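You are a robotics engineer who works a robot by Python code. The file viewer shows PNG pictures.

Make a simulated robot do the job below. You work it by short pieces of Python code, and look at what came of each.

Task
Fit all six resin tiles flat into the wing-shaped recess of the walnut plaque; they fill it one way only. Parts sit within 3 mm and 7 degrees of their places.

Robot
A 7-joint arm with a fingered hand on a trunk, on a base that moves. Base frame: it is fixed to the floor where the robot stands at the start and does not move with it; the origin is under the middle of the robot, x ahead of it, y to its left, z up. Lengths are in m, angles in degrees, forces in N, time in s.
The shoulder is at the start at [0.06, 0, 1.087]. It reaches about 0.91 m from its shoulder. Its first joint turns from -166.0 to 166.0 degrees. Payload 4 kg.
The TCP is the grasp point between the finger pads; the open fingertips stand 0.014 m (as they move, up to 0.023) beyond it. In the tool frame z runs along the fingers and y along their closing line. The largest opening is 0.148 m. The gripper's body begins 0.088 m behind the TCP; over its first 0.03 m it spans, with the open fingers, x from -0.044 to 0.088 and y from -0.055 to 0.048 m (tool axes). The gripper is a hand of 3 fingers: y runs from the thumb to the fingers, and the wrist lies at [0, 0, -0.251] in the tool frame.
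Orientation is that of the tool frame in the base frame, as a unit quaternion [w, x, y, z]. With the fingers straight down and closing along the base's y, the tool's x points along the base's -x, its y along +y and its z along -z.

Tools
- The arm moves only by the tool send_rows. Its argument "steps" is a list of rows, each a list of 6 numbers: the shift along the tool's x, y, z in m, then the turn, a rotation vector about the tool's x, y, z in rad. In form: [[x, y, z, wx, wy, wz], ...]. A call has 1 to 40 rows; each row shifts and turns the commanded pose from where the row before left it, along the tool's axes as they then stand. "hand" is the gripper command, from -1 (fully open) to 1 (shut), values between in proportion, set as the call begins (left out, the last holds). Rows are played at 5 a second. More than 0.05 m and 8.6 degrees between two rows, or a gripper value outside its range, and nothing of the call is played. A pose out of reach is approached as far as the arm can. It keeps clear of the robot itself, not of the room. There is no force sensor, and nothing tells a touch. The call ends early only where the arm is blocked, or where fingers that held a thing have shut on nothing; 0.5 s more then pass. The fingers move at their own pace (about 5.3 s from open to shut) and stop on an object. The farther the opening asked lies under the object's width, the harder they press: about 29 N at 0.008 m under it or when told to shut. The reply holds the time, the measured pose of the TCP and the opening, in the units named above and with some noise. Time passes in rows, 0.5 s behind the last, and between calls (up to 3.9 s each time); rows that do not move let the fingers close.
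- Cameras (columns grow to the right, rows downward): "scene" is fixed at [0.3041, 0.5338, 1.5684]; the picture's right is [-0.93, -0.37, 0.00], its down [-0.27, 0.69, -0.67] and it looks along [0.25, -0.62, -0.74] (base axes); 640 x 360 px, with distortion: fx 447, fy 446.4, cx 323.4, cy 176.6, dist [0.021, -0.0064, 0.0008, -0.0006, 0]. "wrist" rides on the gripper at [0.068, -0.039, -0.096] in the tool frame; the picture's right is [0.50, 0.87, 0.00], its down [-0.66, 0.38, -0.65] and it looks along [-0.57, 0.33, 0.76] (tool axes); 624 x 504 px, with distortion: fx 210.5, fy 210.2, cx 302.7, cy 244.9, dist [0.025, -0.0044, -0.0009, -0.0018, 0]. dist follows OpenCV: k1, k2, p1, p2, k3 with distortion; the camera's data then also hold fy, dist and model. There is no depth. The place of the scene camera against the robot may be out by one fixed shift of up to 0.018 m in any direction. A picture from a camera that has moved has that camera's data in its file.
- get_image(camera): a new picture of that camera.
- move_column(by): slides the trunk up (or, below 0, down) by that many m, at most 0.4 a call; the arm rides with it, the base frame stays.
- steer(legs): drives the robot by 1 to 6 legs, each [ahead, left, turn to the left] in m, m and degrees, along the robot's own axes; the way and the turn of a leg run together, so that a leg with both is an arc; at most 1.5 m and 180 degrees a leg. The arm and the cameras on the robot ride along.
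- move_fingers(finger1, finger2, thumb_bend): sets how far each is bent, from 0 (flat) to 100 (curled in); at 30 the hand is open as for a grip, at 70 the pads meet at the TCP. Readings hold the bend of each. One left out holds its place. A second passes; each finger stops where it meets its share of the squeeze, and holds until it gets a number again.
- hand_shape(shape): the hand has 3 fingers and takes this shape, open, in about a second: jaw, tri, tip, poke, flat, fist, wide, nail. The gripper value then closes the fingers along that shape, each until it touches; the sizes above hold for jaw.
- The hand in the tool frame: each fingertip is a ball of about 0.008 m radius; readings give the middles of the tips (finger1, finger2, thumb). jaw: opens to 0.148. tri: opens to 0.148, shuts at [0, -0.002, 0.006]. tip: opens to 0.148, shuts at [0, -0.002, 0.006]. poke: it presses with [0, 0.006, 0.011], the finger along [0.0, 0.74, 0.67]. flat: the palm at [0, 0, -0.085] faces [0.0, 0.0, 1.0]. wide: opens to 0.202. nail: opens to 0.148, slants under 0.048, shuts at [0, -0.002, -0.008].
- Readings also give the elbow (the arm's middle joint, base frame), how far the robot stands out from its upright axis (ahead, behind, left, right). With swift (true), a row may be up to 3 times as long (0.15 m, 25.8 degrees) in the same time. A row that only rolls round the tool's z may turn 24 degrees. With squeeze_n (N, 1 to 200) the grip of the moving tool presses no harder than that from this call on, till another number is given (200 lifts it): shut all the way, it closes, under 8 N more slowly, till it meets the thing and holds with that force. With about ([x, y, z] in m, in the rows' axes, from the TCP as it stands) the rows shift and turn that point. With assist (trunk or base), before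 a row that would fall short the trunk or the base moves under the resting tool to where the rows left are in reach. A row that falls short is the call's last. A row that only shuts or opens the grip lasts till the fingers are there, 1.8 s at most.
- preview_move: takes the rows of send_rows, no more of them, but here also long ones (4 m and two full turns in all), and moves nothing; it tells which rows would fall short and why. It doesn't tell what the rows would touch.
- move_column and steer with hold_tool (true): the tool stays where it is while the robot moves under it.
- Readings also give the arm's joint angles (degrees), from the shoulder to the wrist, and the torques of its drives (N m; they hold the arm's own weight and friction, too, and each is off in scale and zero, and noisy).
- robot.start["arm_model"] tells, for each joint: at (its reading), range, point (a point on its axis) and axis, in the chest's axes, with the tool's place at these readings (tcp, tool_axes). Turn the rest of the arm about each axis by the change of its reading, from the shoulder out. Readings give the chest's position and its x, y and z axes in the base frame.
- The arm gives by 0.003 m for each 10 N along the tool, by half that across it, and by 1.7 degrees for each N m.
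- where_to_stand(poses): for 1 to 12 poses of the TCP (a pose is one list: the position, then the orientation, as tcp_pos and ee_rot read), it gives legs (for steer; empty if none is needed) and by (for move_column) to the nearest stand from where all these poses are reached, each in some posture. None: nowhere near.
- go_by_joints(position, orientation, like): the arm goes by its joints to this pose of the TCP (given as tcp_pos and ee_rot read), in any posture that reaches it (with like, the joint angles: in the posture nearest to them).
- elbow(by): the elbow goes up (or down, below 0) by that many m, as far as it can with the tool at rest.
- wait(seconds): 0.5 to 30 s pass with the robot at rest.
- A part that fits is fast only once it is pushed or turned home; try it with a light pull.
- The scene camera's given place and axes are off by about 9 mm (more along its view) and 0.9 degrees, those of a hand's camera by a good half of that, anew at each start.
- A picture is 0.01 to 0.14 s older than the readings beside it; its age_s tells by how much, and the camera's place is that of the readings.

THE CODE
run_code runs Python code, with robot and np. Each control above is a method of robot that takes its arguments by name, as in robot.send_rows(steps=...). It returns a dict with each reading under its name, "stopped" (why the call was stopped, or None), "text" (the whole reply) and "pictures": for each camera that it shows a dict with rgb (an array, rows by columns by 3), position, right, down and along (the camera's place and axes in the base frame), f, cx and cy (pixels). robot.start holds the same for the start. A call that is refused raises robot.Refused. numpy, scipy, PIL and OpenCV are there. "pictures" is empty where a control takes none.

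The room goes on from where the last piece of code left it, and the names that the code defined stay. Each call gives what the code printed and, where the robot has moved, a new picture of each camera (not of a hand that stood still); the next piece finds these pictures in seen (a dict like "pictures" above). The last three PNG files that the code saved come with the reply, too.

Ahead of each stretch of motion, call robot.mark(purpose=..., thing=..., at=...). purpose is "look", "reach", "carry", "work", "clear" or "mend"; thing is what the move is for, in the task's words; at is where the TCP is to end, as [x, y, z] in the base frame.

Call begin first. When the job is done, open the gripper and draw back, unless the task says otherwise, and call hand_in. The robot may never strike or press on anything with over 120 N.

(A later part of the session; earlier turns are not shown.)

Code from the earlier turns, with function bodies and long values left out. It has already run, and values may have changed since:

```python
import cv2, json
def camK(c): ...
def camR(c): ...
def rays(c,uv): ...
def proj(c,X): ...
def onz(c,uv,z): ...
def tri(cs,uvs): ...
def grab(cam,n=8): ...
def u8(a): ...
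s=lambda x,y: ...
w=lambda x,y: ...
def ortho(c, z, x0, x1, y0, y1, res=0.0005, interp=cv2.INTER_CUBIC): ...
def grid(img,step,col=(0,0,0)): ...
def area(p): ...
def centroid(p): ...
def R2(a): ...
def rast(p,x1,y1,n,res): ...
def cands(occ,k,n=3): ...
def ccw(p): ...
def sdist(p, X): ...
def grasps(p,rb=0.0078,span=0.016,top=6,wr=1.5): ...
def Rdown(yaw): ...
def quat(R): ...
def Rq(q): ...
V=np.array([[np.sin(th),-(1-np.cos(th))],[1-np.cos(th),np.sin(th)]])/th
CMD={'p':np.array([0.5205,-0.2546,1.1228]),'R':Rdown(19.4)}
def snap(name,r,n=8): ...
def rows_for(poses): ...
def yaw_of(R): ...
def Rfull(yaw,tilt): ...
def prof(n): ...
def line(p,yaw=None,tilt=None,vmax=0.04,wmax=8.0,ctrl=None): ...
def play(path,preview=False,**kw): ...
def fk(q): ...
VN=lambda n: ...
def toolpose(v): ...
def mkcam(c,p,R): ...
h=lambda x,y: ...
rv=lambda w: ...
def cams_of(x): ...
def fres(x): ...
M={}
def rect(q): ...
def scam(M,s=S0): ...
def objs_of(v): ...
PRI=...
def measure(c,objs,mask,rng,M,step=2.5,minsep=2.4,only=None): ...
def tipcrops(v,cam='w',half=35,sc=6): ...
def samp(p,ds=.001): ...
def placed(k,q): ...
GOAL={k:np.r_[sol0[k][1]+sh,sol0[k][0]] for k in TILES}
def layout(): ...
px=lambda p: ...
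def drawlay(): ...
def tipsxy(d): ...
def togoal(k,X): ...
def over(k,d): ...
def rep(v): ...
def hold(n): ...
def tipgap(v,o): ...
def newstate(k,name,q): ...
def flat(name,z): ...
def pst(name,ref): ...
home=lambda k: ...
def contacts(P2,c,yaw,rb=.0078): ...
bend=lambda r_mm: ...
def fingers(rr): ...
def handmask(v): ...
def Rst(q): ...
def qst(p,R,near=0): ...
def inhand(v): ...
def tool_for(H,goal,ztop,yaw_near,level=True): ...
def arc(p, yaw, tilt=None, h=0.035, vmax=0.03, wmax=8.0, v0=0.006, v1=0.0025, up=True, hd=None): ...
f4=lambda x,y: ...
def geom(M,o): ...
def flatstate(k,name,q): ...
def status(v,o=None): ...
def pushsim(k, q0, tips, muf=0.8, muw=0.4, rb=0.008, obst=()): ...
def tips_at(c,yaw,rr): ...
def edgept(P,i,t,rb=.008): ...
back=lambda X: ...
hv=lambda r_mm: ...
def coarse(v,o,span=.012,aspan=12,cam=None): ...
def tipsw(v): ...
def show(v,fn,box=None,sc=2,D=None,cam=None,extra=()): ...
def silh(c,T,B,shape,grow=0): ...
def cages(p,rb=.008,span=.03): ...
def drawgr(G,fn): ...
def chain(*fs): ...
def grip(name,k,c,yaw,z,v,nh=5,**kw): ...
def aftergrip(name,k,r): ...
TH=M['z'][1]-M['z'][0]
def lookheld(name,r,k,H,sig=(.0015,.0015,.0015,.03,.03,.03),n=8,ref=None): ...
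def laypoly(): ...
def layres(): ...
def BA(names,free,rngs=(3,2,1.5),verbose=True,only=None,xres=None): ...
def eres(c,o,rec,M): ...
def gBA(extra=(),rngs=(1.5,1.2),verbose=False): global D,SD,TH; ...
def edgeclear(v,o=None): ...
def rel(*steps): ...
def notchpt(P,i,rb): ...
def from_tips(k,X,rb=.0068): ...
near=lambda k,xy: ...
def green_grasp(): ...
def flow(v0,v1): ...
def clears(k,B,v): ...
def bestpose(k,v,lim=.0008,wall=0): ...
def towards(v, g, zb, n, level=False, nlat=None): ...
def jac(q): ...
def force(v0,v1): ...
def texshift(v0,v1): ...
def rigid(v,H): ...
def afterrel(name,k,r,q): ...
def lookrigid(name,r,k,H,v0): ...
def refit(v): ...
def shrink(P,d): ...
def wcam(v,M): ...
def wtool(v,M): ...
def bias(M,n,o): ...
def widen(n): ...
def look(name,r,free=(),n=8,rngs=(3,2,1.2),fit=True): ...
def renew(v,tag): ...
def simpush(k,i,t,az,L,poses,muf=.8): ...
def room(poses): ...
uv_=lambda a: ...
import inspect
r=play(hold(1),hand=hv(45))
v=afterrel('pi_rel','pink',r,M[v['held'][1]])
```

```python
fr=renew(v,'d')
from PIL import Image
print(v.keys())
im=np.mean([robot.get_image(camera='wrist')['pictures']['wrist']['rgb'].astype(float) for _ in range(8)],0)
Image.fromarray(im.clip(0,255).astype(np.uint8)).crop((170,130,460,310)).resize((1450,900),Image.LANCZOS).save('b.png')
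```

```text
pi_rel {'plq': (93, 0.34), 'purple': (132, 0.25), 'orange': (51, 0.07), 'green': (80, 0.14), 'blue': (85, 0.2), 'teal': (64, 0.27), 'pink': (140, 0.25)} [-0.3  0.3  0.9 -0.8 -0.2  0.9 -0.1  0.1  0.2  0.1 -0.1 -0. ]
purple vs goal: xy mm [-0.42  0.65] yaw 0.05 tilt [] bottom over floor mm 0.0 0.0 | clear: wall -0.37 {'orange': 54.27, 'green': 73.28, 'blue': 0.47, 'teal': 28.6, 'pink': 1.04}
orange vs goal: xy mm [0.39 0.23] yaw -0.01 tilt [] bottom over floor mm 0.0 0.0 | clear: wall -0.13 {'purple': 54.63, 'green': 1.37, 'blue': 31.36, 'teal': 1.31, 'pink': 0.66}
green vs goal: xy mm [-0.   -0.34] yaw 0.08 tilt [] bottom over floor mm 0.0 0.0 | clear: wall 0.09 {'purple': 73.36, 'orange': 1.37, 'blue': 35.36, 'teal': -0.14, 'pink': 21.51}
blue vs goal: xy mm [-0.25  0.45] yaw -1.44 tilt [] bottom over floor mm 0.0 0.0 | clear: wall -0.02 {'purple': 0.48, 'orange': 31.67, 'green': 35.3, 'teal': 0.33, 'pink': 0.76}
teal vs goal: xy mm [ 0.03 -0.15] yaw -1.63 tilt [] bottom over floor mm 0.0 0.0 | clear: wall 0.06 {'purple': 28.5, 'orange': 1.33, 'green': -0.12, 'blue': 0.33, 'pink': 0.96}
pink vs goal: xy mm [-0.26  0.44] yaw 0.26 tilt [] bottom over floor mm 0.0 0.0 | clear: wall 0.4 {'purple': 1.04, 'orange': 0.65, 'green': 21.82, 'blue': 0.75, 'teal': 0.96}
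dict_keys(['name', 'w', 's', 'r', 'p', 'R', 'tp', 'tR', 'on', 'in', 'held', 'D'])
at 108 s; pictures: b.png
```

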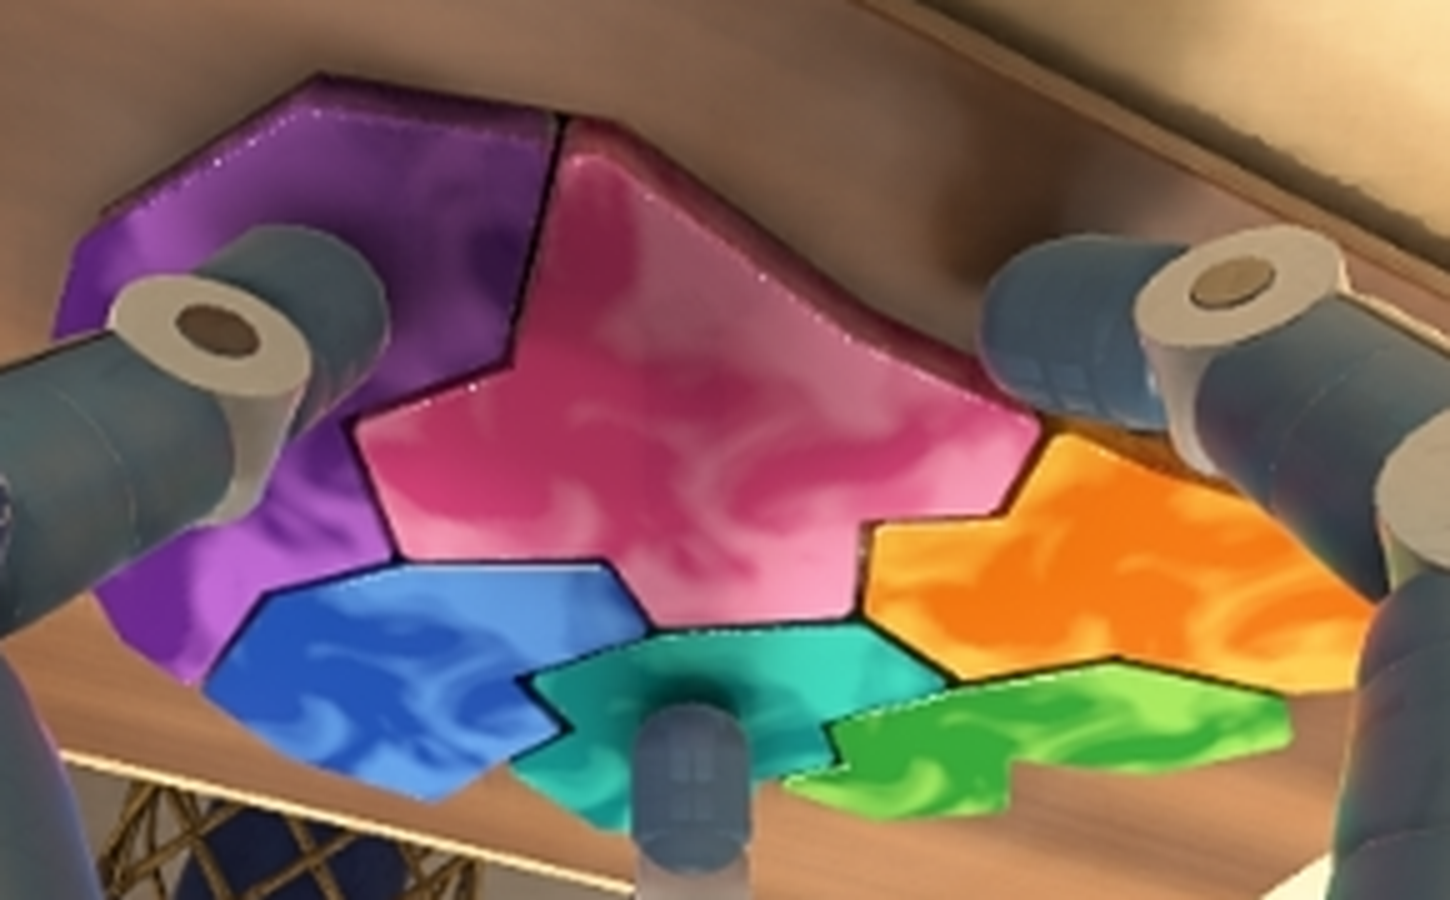

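```python
pe=CMD['p']+[0,0,0.16]
path=line(pe,vmax=.028);print([round(float(p[2]),4) for p,_,_ in path]);t=play(path,preview=True);print(t)
if 'every row is in reach' in t:
    robot.mark(purpose='clear',thing='walnut plaque with the six resin tiles',at=[round(float(x),4) for x in pe])
    r=play(path,hand=-1)
    v=look('final',r,fit=False);v['D'],_=BA(['final'],['vfinal']);rep(v);fr=renew(v,'e')
    show(v,'a.png',(230,60,410,190),7)
    s=grab('scene',8);Image.fromarray(u8(s['rgb'])).crop((185,145,310,270)).resize((1000,1000),Image.LANCZOS).save('b.png')
```

```text
[0.8343, 0.8488, 0.8731, 0.8973, 0.9216, 0.9458, 0.97, 0.9846, 0.9894]
every row is in reach
fingertips at the last pose, as now bent (base frame): [[0.762, 0.023, 0.984], [0.683, 0.002, 0.984], [0.708, 0.081, 0.984]]
9 rows; stopped None | cmd [0.7188 0.0351 0.9894] -166.67 | err mm [-0.2  1.3  1.1] deg [-0.11 -0.01  0.11]
   width 0.1481
   bend [30.0, 30.0, 30.0]
   fingertips [[0.0718, 0.0405, 0.0058], [-0.0707, 0.041, 0.0053], [0.0012, -0.0822, 0.0055]]
   joint angles [-48.9, 51.5, -79.2, 97.0, 51.9, 77.3, 56.0]
   joint torques [0.37, -16.0, -6.44, -3.09, 0.03, 0.09, 0.01]
   chest position [0.2193, -0.1349, 1.0864]
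final {'plq': (49, 0.15), 'purple': (50, 0.15), 'orange': (58, 0.24), 'green': (50, 0.16), 'blue': (40, 0.35), 'teal': (43, 0.29), 'pink': (41, 0.18)} [-0.7 -0.3 -0.5 -0.7  0.6  0.  -0.1 -0.1  0.1  0.1 -0.1  0. ]
tool [0.7176 0.0359 0.9902] yaw -166.5 | minus cmd mm [-1.17  0.8   0.73] deg [-0.14  0.12  0.17]
final {'plq': (49, 0.11), 'purple': (50, 0.09), 'orange': (59, 0.15), 'green': (49, 0.19), 'blue': (40, 0.33), 'teal': (43, 0.3), 'pink': (41, 0.15)} [-0.5 -0.4 -0.2 -0.5  0.5 -0.2  0.  -0.1  0.1  0.3 -0.1  0.1]
purple vs goal: xy mm [-0.3   0.65] yaw 0.37 tilt [] bottom over floor mm 0.0 0.0 | clear: wall -0.29 {'orange': 54.8, 'green': 72.98, 'blue': 0.38, 'teal': 28.79, 'pink': 1.16}
orange vs goal: xy mm [ 0.68 -0.19] yaw -0.27 tilt [] bottom over floor mm 0.0 0.0 | clear: wall -0.39 {'purple': 55.15, 'green': 1.29, 'blue': 31.59, 'teal': 1.49, 'pink': 0.59}
green vs goal: xy mm [ 0.09 -0.2 ] yaw -0.38 tilt [] bottom over floor mm 0.0 0.0 | clear: wall 0.03 {'purple': 73.07, 'orange': 1.29, 'blue': 35.27, 'teal': -0.08, 'pink': 21.14}
blue vs goal: xy mm [0.14 0.43] yaw -1.03 tilt [] bottom over floor mm 0.0 0.0 | clear: wall 0.44 {'purple': 0.39, 'orange': 31.93, 'green': 35.2, 'teal': 0.74, 'pink': 0.32}
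teal vs goal: xy mm [ 0.24 -0.28] yaw -1.22 tilt [] bottom over floor mm 0.0 0.0 | clear: wall 0.22 {'purple': 28.68, 'orange': 1.5, 'green': -0.07, 'blue': 0.75, 'pink': 0.87}
pink vs goal: xy mm [-0.11  0.26] yaw 0.42 tilt [] bottom over floor mm 0.0 0.0 | clear: wall 0.21 {'purple': 1.16, 'orange': 0.58, 'green': 21.43, 'blue': 0.33, 'teal': 0.88}
at 110 s; pictures: scene, wrist, a.png, b.png
```

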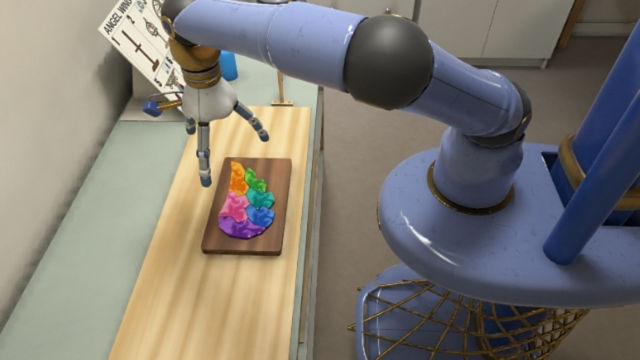

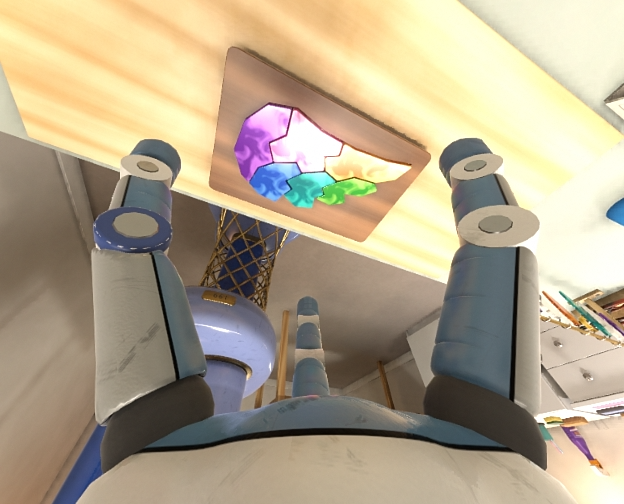

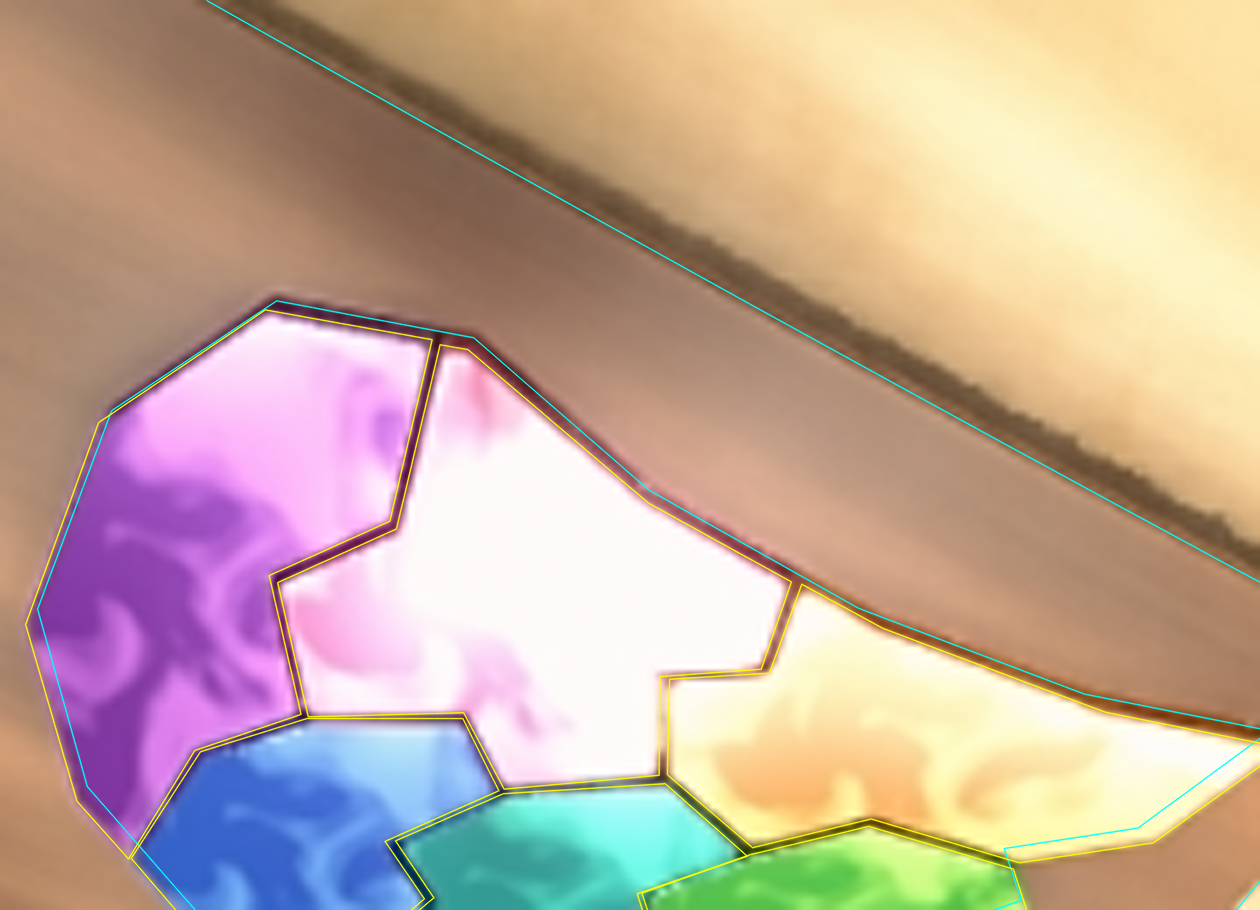

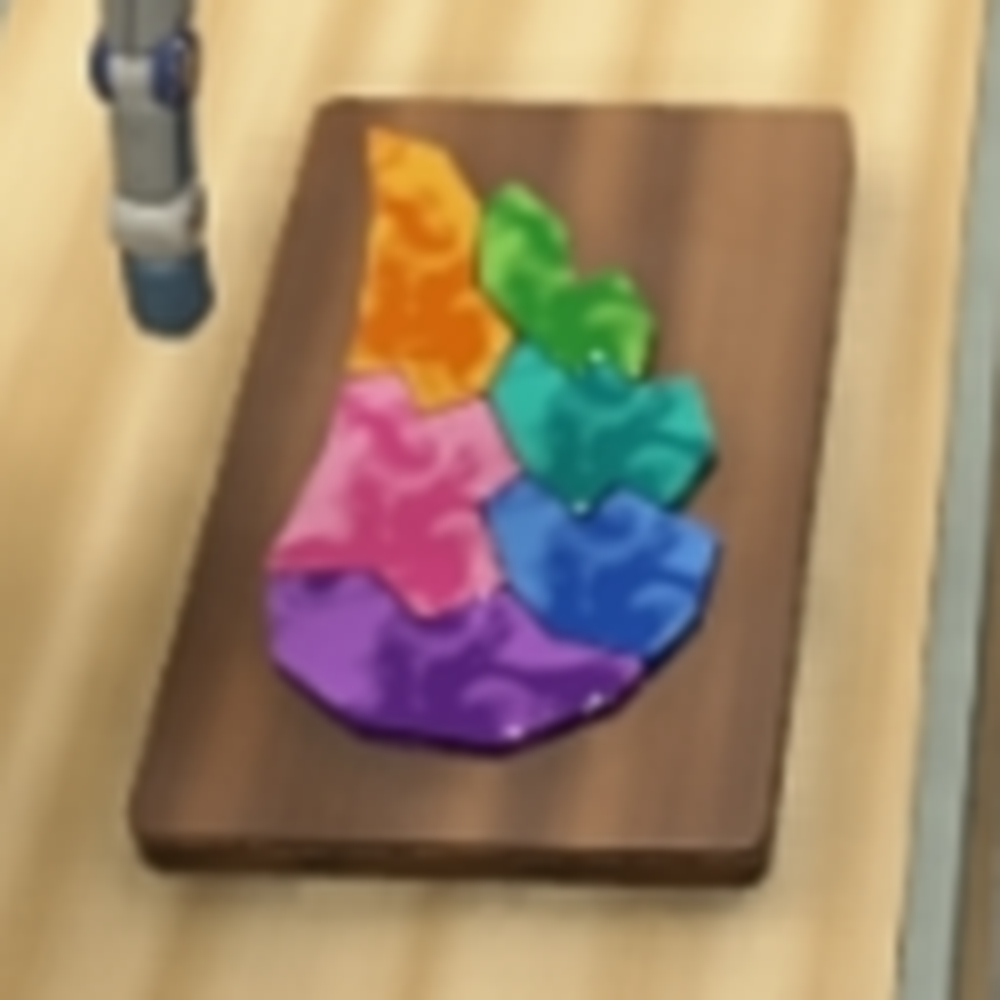

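```python
va,vb=VN('pi_rel'),VN('final');keepa,keepb=list(va['in']),list(vb['in'])
O=[]
for k,s_ in keepb:
    o6=newstate(k,'end6_'+k,np.r_[M[s_][:2],M['z'][3]+TH,0,0,M[s_][2]]);PRI[o6[1]][1][:]=[.003,.003,.004,.1,.1,.1];O.append(o6)
va['in']=list(O);vb['in']=list(O)
D,sd=BA(['pi_rel','final'],['vpi_rel','vfinal']+[o[1] for o in O],(2,1.5,1.2))
for o in O:
    q=M[o[1]];print(o[0],'xy',((q[:2]-GOAL[o[0]][:2])*1e3).round(2),'dz',round((q[2]-M['z'][3]-TH)*1e3,2),'tilt',np.degrees(q[3:5]).round(2),'yaw',round((np.degrees(q[5]-GOAL[o[0]][2])+180)%360-180,2),'sd',(sd[o[1]]*[1e3,1e3,1e3,57,57,57]).round(2))
va['in'],vb['in']=keepa,keepb
Image.fromarray(np.vstack([robot.start['pictures']['scene']['rgb'].astype(np.uint8),u8(s['rgb'])])).resize((1120,1260),Image.LANCZOS).save('c.png')
```

```text
pi_rel {'plq': (93, 0.3), 'purple': (134, 0.27), 'orange': (50, 0.12), 'green': (80, 0.1), 'blue': (85, 0.1), 'teal': (69, 0.31), 'pink': (141, 0.25)} [-0.4  0.1  1.  -0.3 -0.5  1.4  0.   0.   0.   0.   0.   0. ]
final {'plq': (49, 0.15), 'purple': (40, 0.07), 'orange': (61, 0.19), 'green': (50, 0.17), 'blue': (40, 0.24), 'teal': (41, 0.28), 'pink': (43, 0.2)} [-0.8 -0.5 -0.3 -0.5  0.1 -0.2  0.   0.   0.   0.   0.   0. ]
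purple xy [-0.37  0.6 ] dz 0.2 tilt [-0.12 -0.33] yaw 0.15 sd [0.17 0.1  0.25 0.53 0.24 0.09]
orange xy [ 0.45 -0.01] dz 0.1 tilt [ 0.66 -0.34] yaw -0.41 sd [0.19 0.31 0.44 0.58 0.63 0.33]
green xy [-0.   -0.49] dz -0.08 tilt [-0.14  0.45] yaw -0.36 sd [0.23 0.32 0.34 0.53 0.41 0.49]
blue xy [-0.37  0.16] dz 0.06 tilt [-0.32  0.06] yaw -1.16 sd [0.31 0.2  0.32 0.42 0.39 0.41]
teal xy [0.6  0.59] dz 1.34 tilt [-2.79 -0.76] yaw 0.23 sd [0.3  0.26 0.35 0.61 0.41 0.47]
pink xy [-0.11  0.21] dz 0.3 tilt [0.71 0.29] yaw -0.08 sd [0.14 0.15 0.23 0.38 0.29 0.22]
at 110 s; pictures: c.png
```

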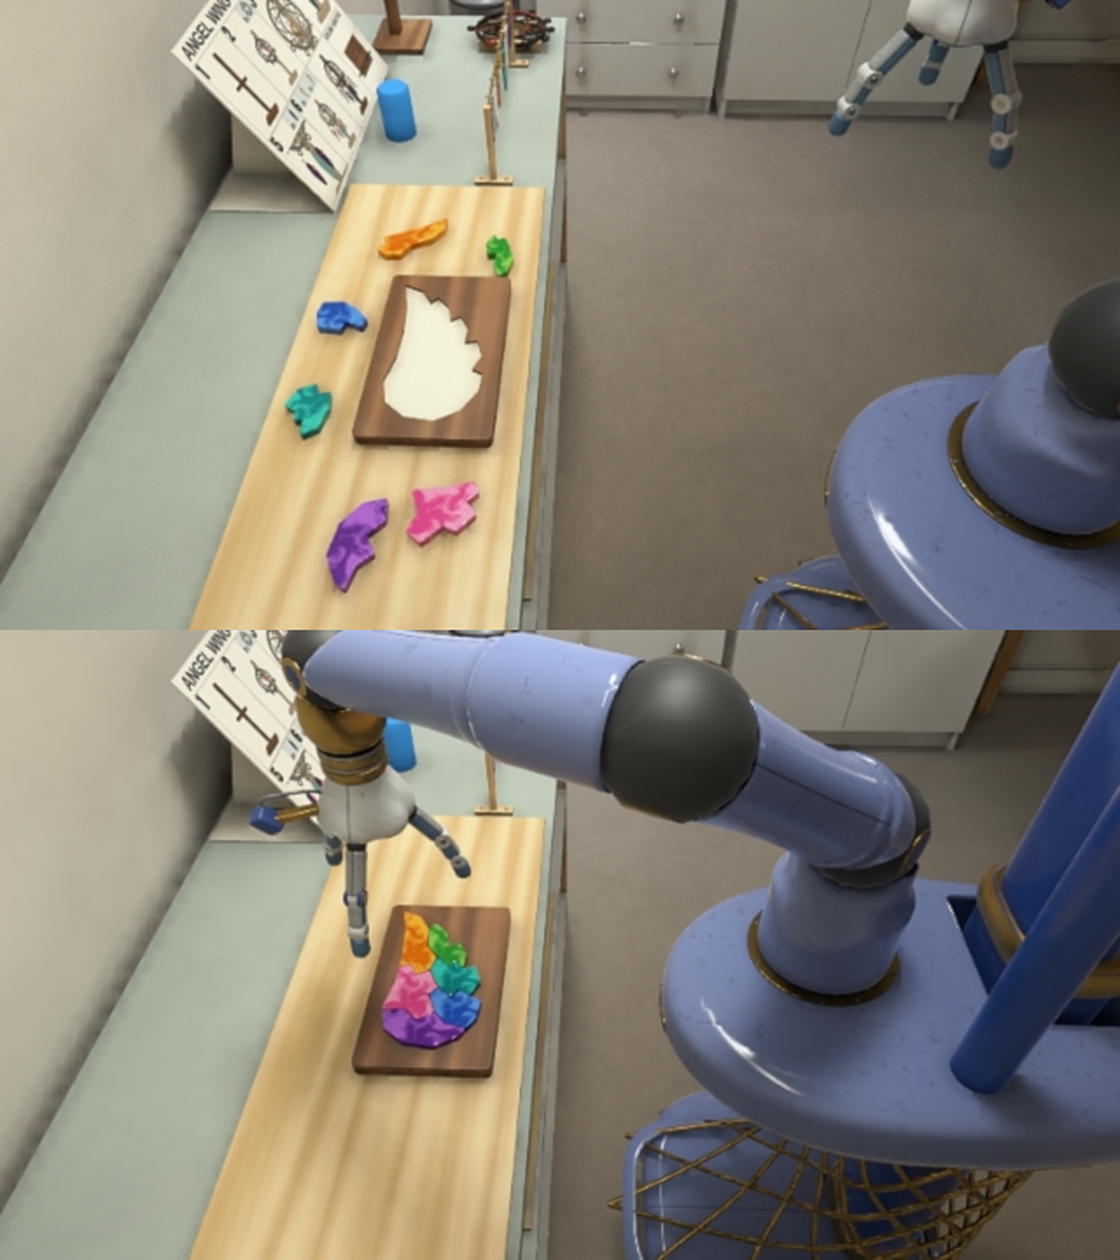

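```python
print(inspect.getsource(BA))
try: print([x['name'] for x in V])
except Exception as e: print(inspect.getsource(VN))
Da,_=BA(['pi_rel'],['vpi_rel'],(2,1.5,1.2))
show(va,'a.png',(262,240,372,305),12,Da)
Image.fromarray(cv2.resize(u8(wcam(va,M)['rgb'][240:305,262:372]),None,fx=12,fy=12,interpolation=cv2.INTER_CUBIC)).save('b.png')
va['in']=list(O);show(va,'c.png',(262,240,372,305),12,D);va['in']=keepa
o=[x for x in O if x[0]=='teal'][0];T,B=geom(M,o);print(np.c_[B[:,:2],(B[:,2]-M['z'][3])*1e3,-sdist(M['wing'],B[:,:2])[0]*1e3])
```

```text
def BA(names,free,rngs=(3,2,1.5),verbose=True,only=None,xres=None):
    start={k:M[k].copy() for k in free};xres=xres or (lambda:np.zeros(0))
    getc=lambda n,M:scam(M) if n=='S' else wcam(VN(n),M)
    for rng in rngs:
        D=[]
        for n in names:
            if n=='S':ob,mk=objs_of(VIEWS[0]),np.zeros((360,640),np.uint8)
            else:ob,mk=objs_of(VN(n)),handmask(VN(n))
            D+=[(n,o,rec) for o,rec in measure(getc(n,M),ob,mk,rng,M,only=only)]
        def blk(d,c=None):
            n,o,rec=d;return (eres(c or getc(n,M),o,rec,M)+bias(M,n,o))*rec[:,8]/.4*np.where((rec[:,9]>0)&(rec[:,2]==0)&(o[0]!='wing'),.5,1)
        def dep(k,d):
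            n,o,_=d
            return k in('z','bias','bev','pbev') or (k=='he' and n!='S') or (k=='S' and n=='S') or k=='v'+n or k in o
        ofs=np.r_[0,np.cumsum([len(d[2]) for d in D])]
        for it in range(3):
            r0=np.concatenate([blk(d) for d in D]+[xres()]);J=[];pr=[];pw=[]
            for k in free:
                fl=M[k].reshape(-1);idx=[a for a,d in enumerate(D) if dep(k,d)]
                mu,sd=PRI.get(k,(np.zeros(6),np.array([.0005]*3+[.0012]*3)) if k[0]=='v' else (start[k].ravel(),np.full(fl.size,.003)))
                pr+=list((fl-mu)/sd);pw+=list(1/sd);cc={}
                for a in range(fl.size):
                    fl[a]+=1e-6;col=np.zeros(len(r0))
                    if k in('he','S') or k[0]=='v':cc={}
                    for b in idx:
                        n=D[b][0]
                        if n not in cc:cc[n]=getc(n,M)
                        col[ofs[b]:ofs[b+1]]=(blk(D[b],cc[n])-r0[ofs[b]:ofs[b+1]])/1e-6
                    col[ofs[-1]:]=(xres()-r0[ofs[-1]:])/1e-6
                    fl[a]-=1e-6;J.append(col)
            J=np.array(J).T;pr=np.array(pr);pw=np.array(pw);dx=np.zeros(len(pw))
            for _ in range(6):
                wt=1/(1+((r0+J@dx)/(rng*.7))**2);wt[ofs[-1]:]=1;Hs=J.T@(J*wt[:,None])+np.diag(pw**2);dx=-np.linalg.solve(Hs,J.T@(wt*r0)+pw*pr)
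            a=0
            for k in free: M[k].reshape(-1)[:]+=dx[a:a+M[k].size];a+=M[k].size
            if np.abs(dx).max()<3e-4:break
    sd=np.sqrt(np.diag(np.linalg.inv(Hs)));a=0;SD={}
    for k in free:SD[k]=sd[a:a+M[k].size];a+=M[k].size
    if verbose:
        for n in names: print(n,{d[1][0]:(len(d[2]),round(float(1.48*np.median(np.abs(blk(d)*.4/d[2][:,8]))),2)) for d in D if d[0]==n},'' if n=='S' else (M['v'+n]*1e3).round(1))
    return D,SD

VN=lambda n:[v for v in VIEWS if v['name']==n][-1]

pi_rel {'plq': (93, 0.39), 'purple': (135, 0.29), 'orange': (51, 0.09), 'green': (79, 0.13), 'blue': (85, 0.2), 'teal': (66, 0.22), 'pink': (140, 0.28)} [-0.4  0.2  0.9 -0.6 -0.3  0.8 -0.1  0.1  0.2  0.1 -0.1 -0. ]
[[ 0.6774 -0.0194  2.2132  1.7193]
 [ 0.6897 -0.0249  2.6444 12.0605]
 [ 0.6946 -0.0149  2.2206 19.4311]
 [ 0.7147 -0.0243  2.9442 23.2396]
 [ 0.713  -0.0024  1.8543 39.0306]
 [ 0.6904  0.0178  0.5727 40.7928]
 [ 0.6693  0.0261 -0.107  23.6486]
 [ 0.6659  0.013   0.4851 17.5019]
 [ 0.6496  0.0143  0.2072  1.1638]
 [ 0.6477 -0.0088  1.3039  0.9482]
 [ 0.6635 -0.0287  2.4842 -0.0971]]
at 110 s; pictures: a.png, b.png, c.png
```

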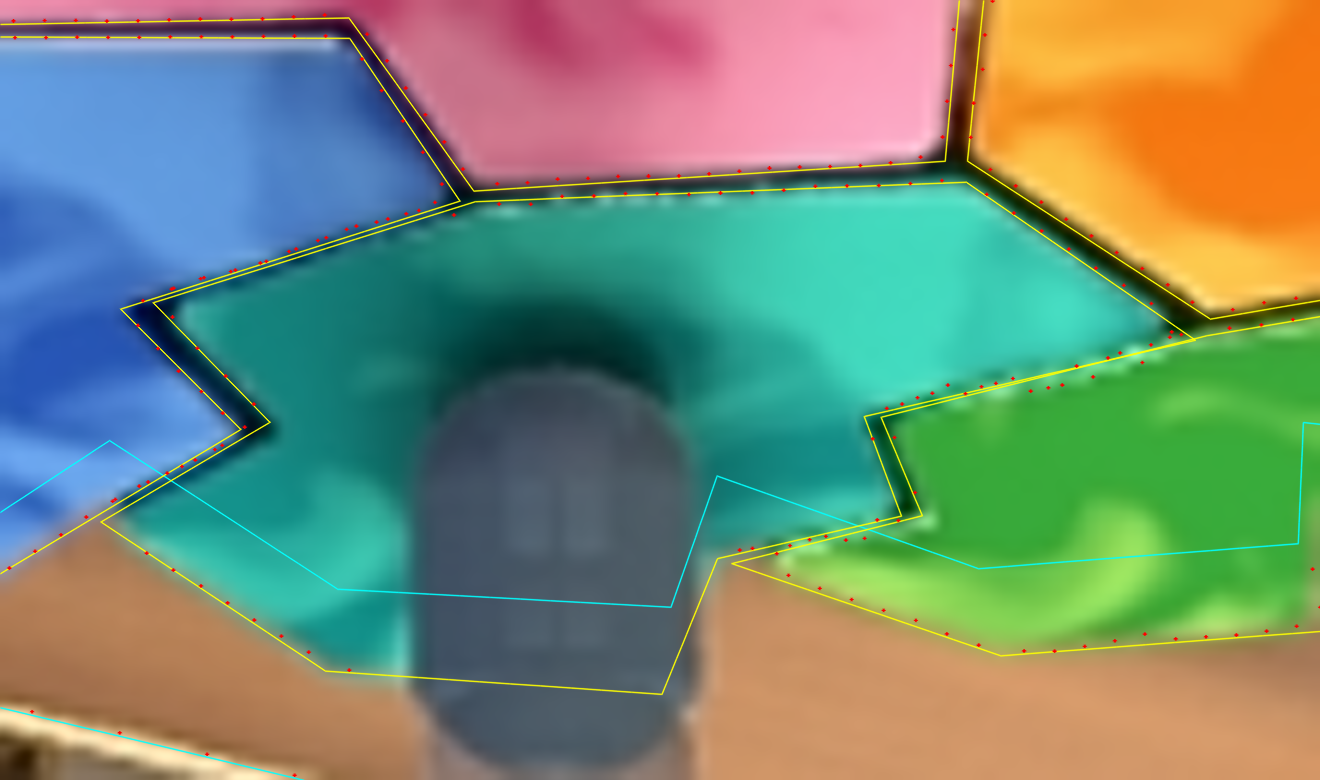

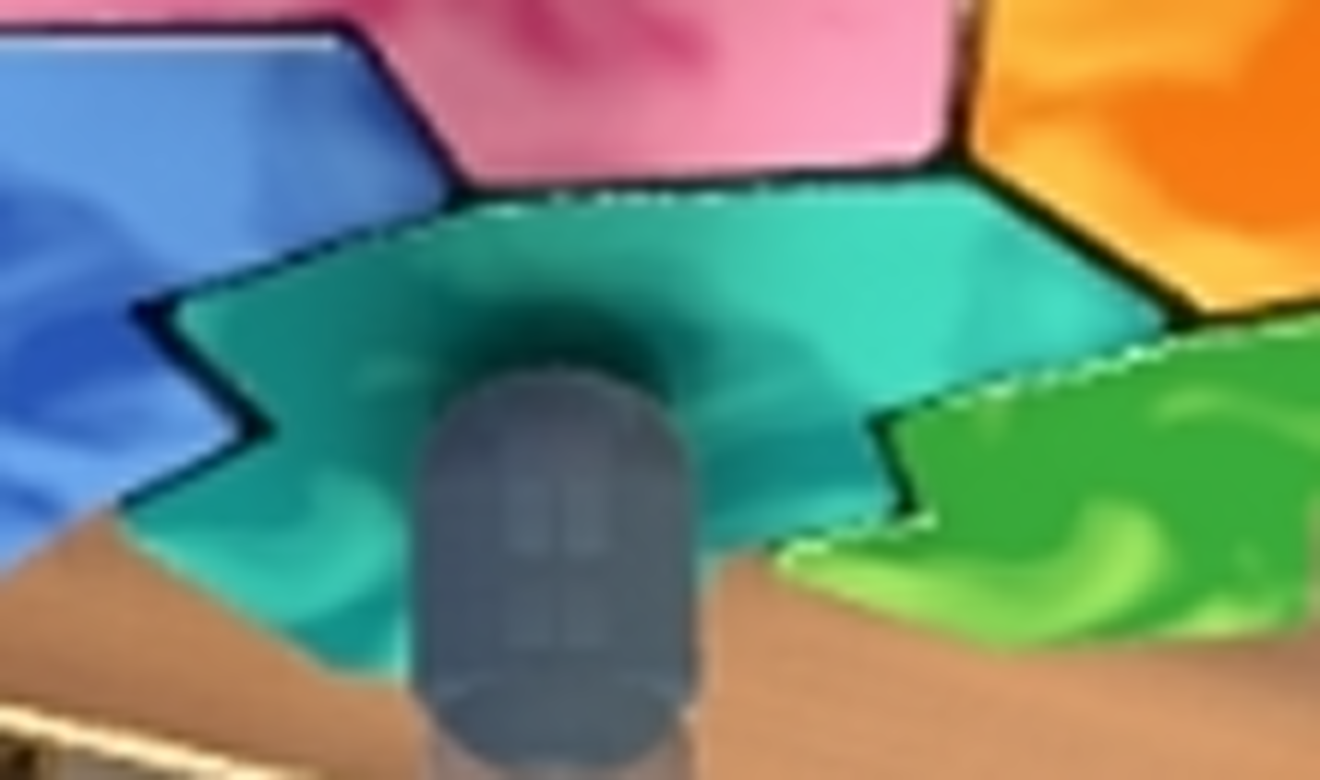

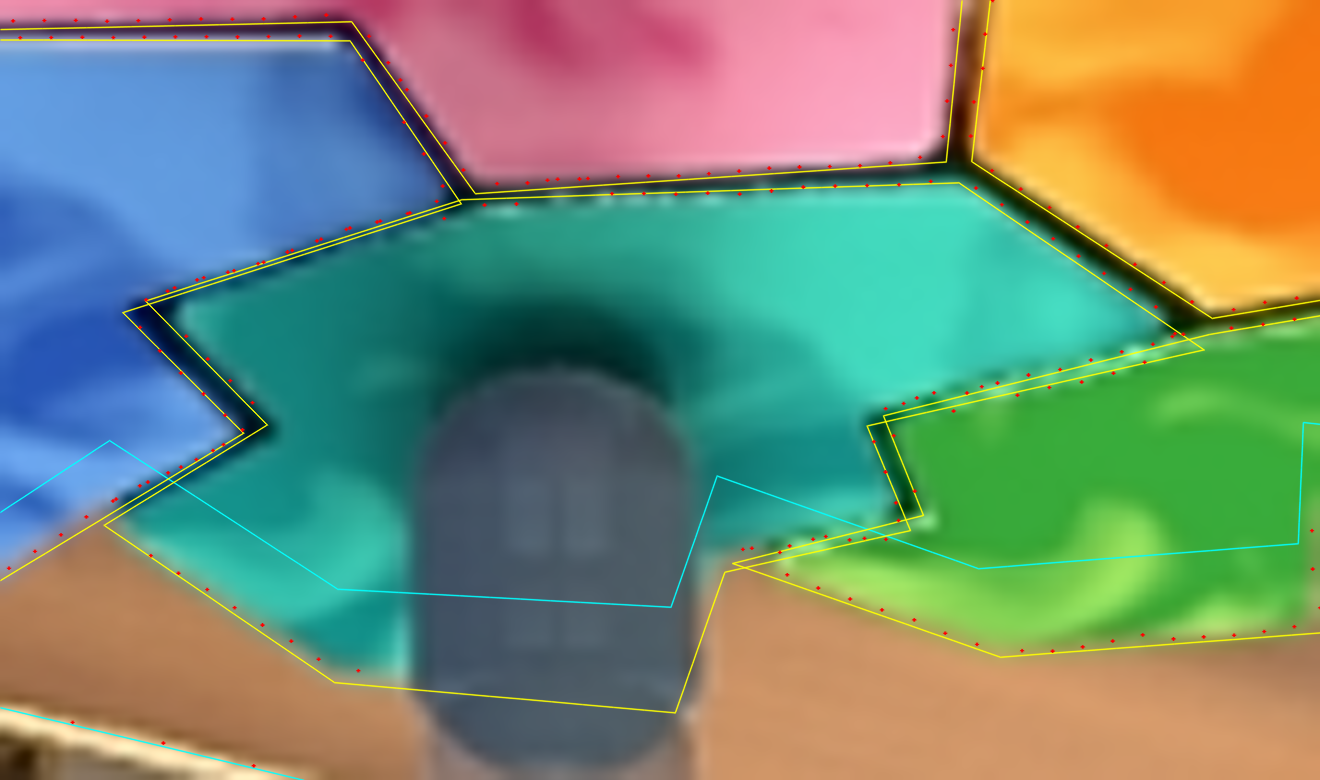

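Request:
hand_in()

```text
Handed in.
```

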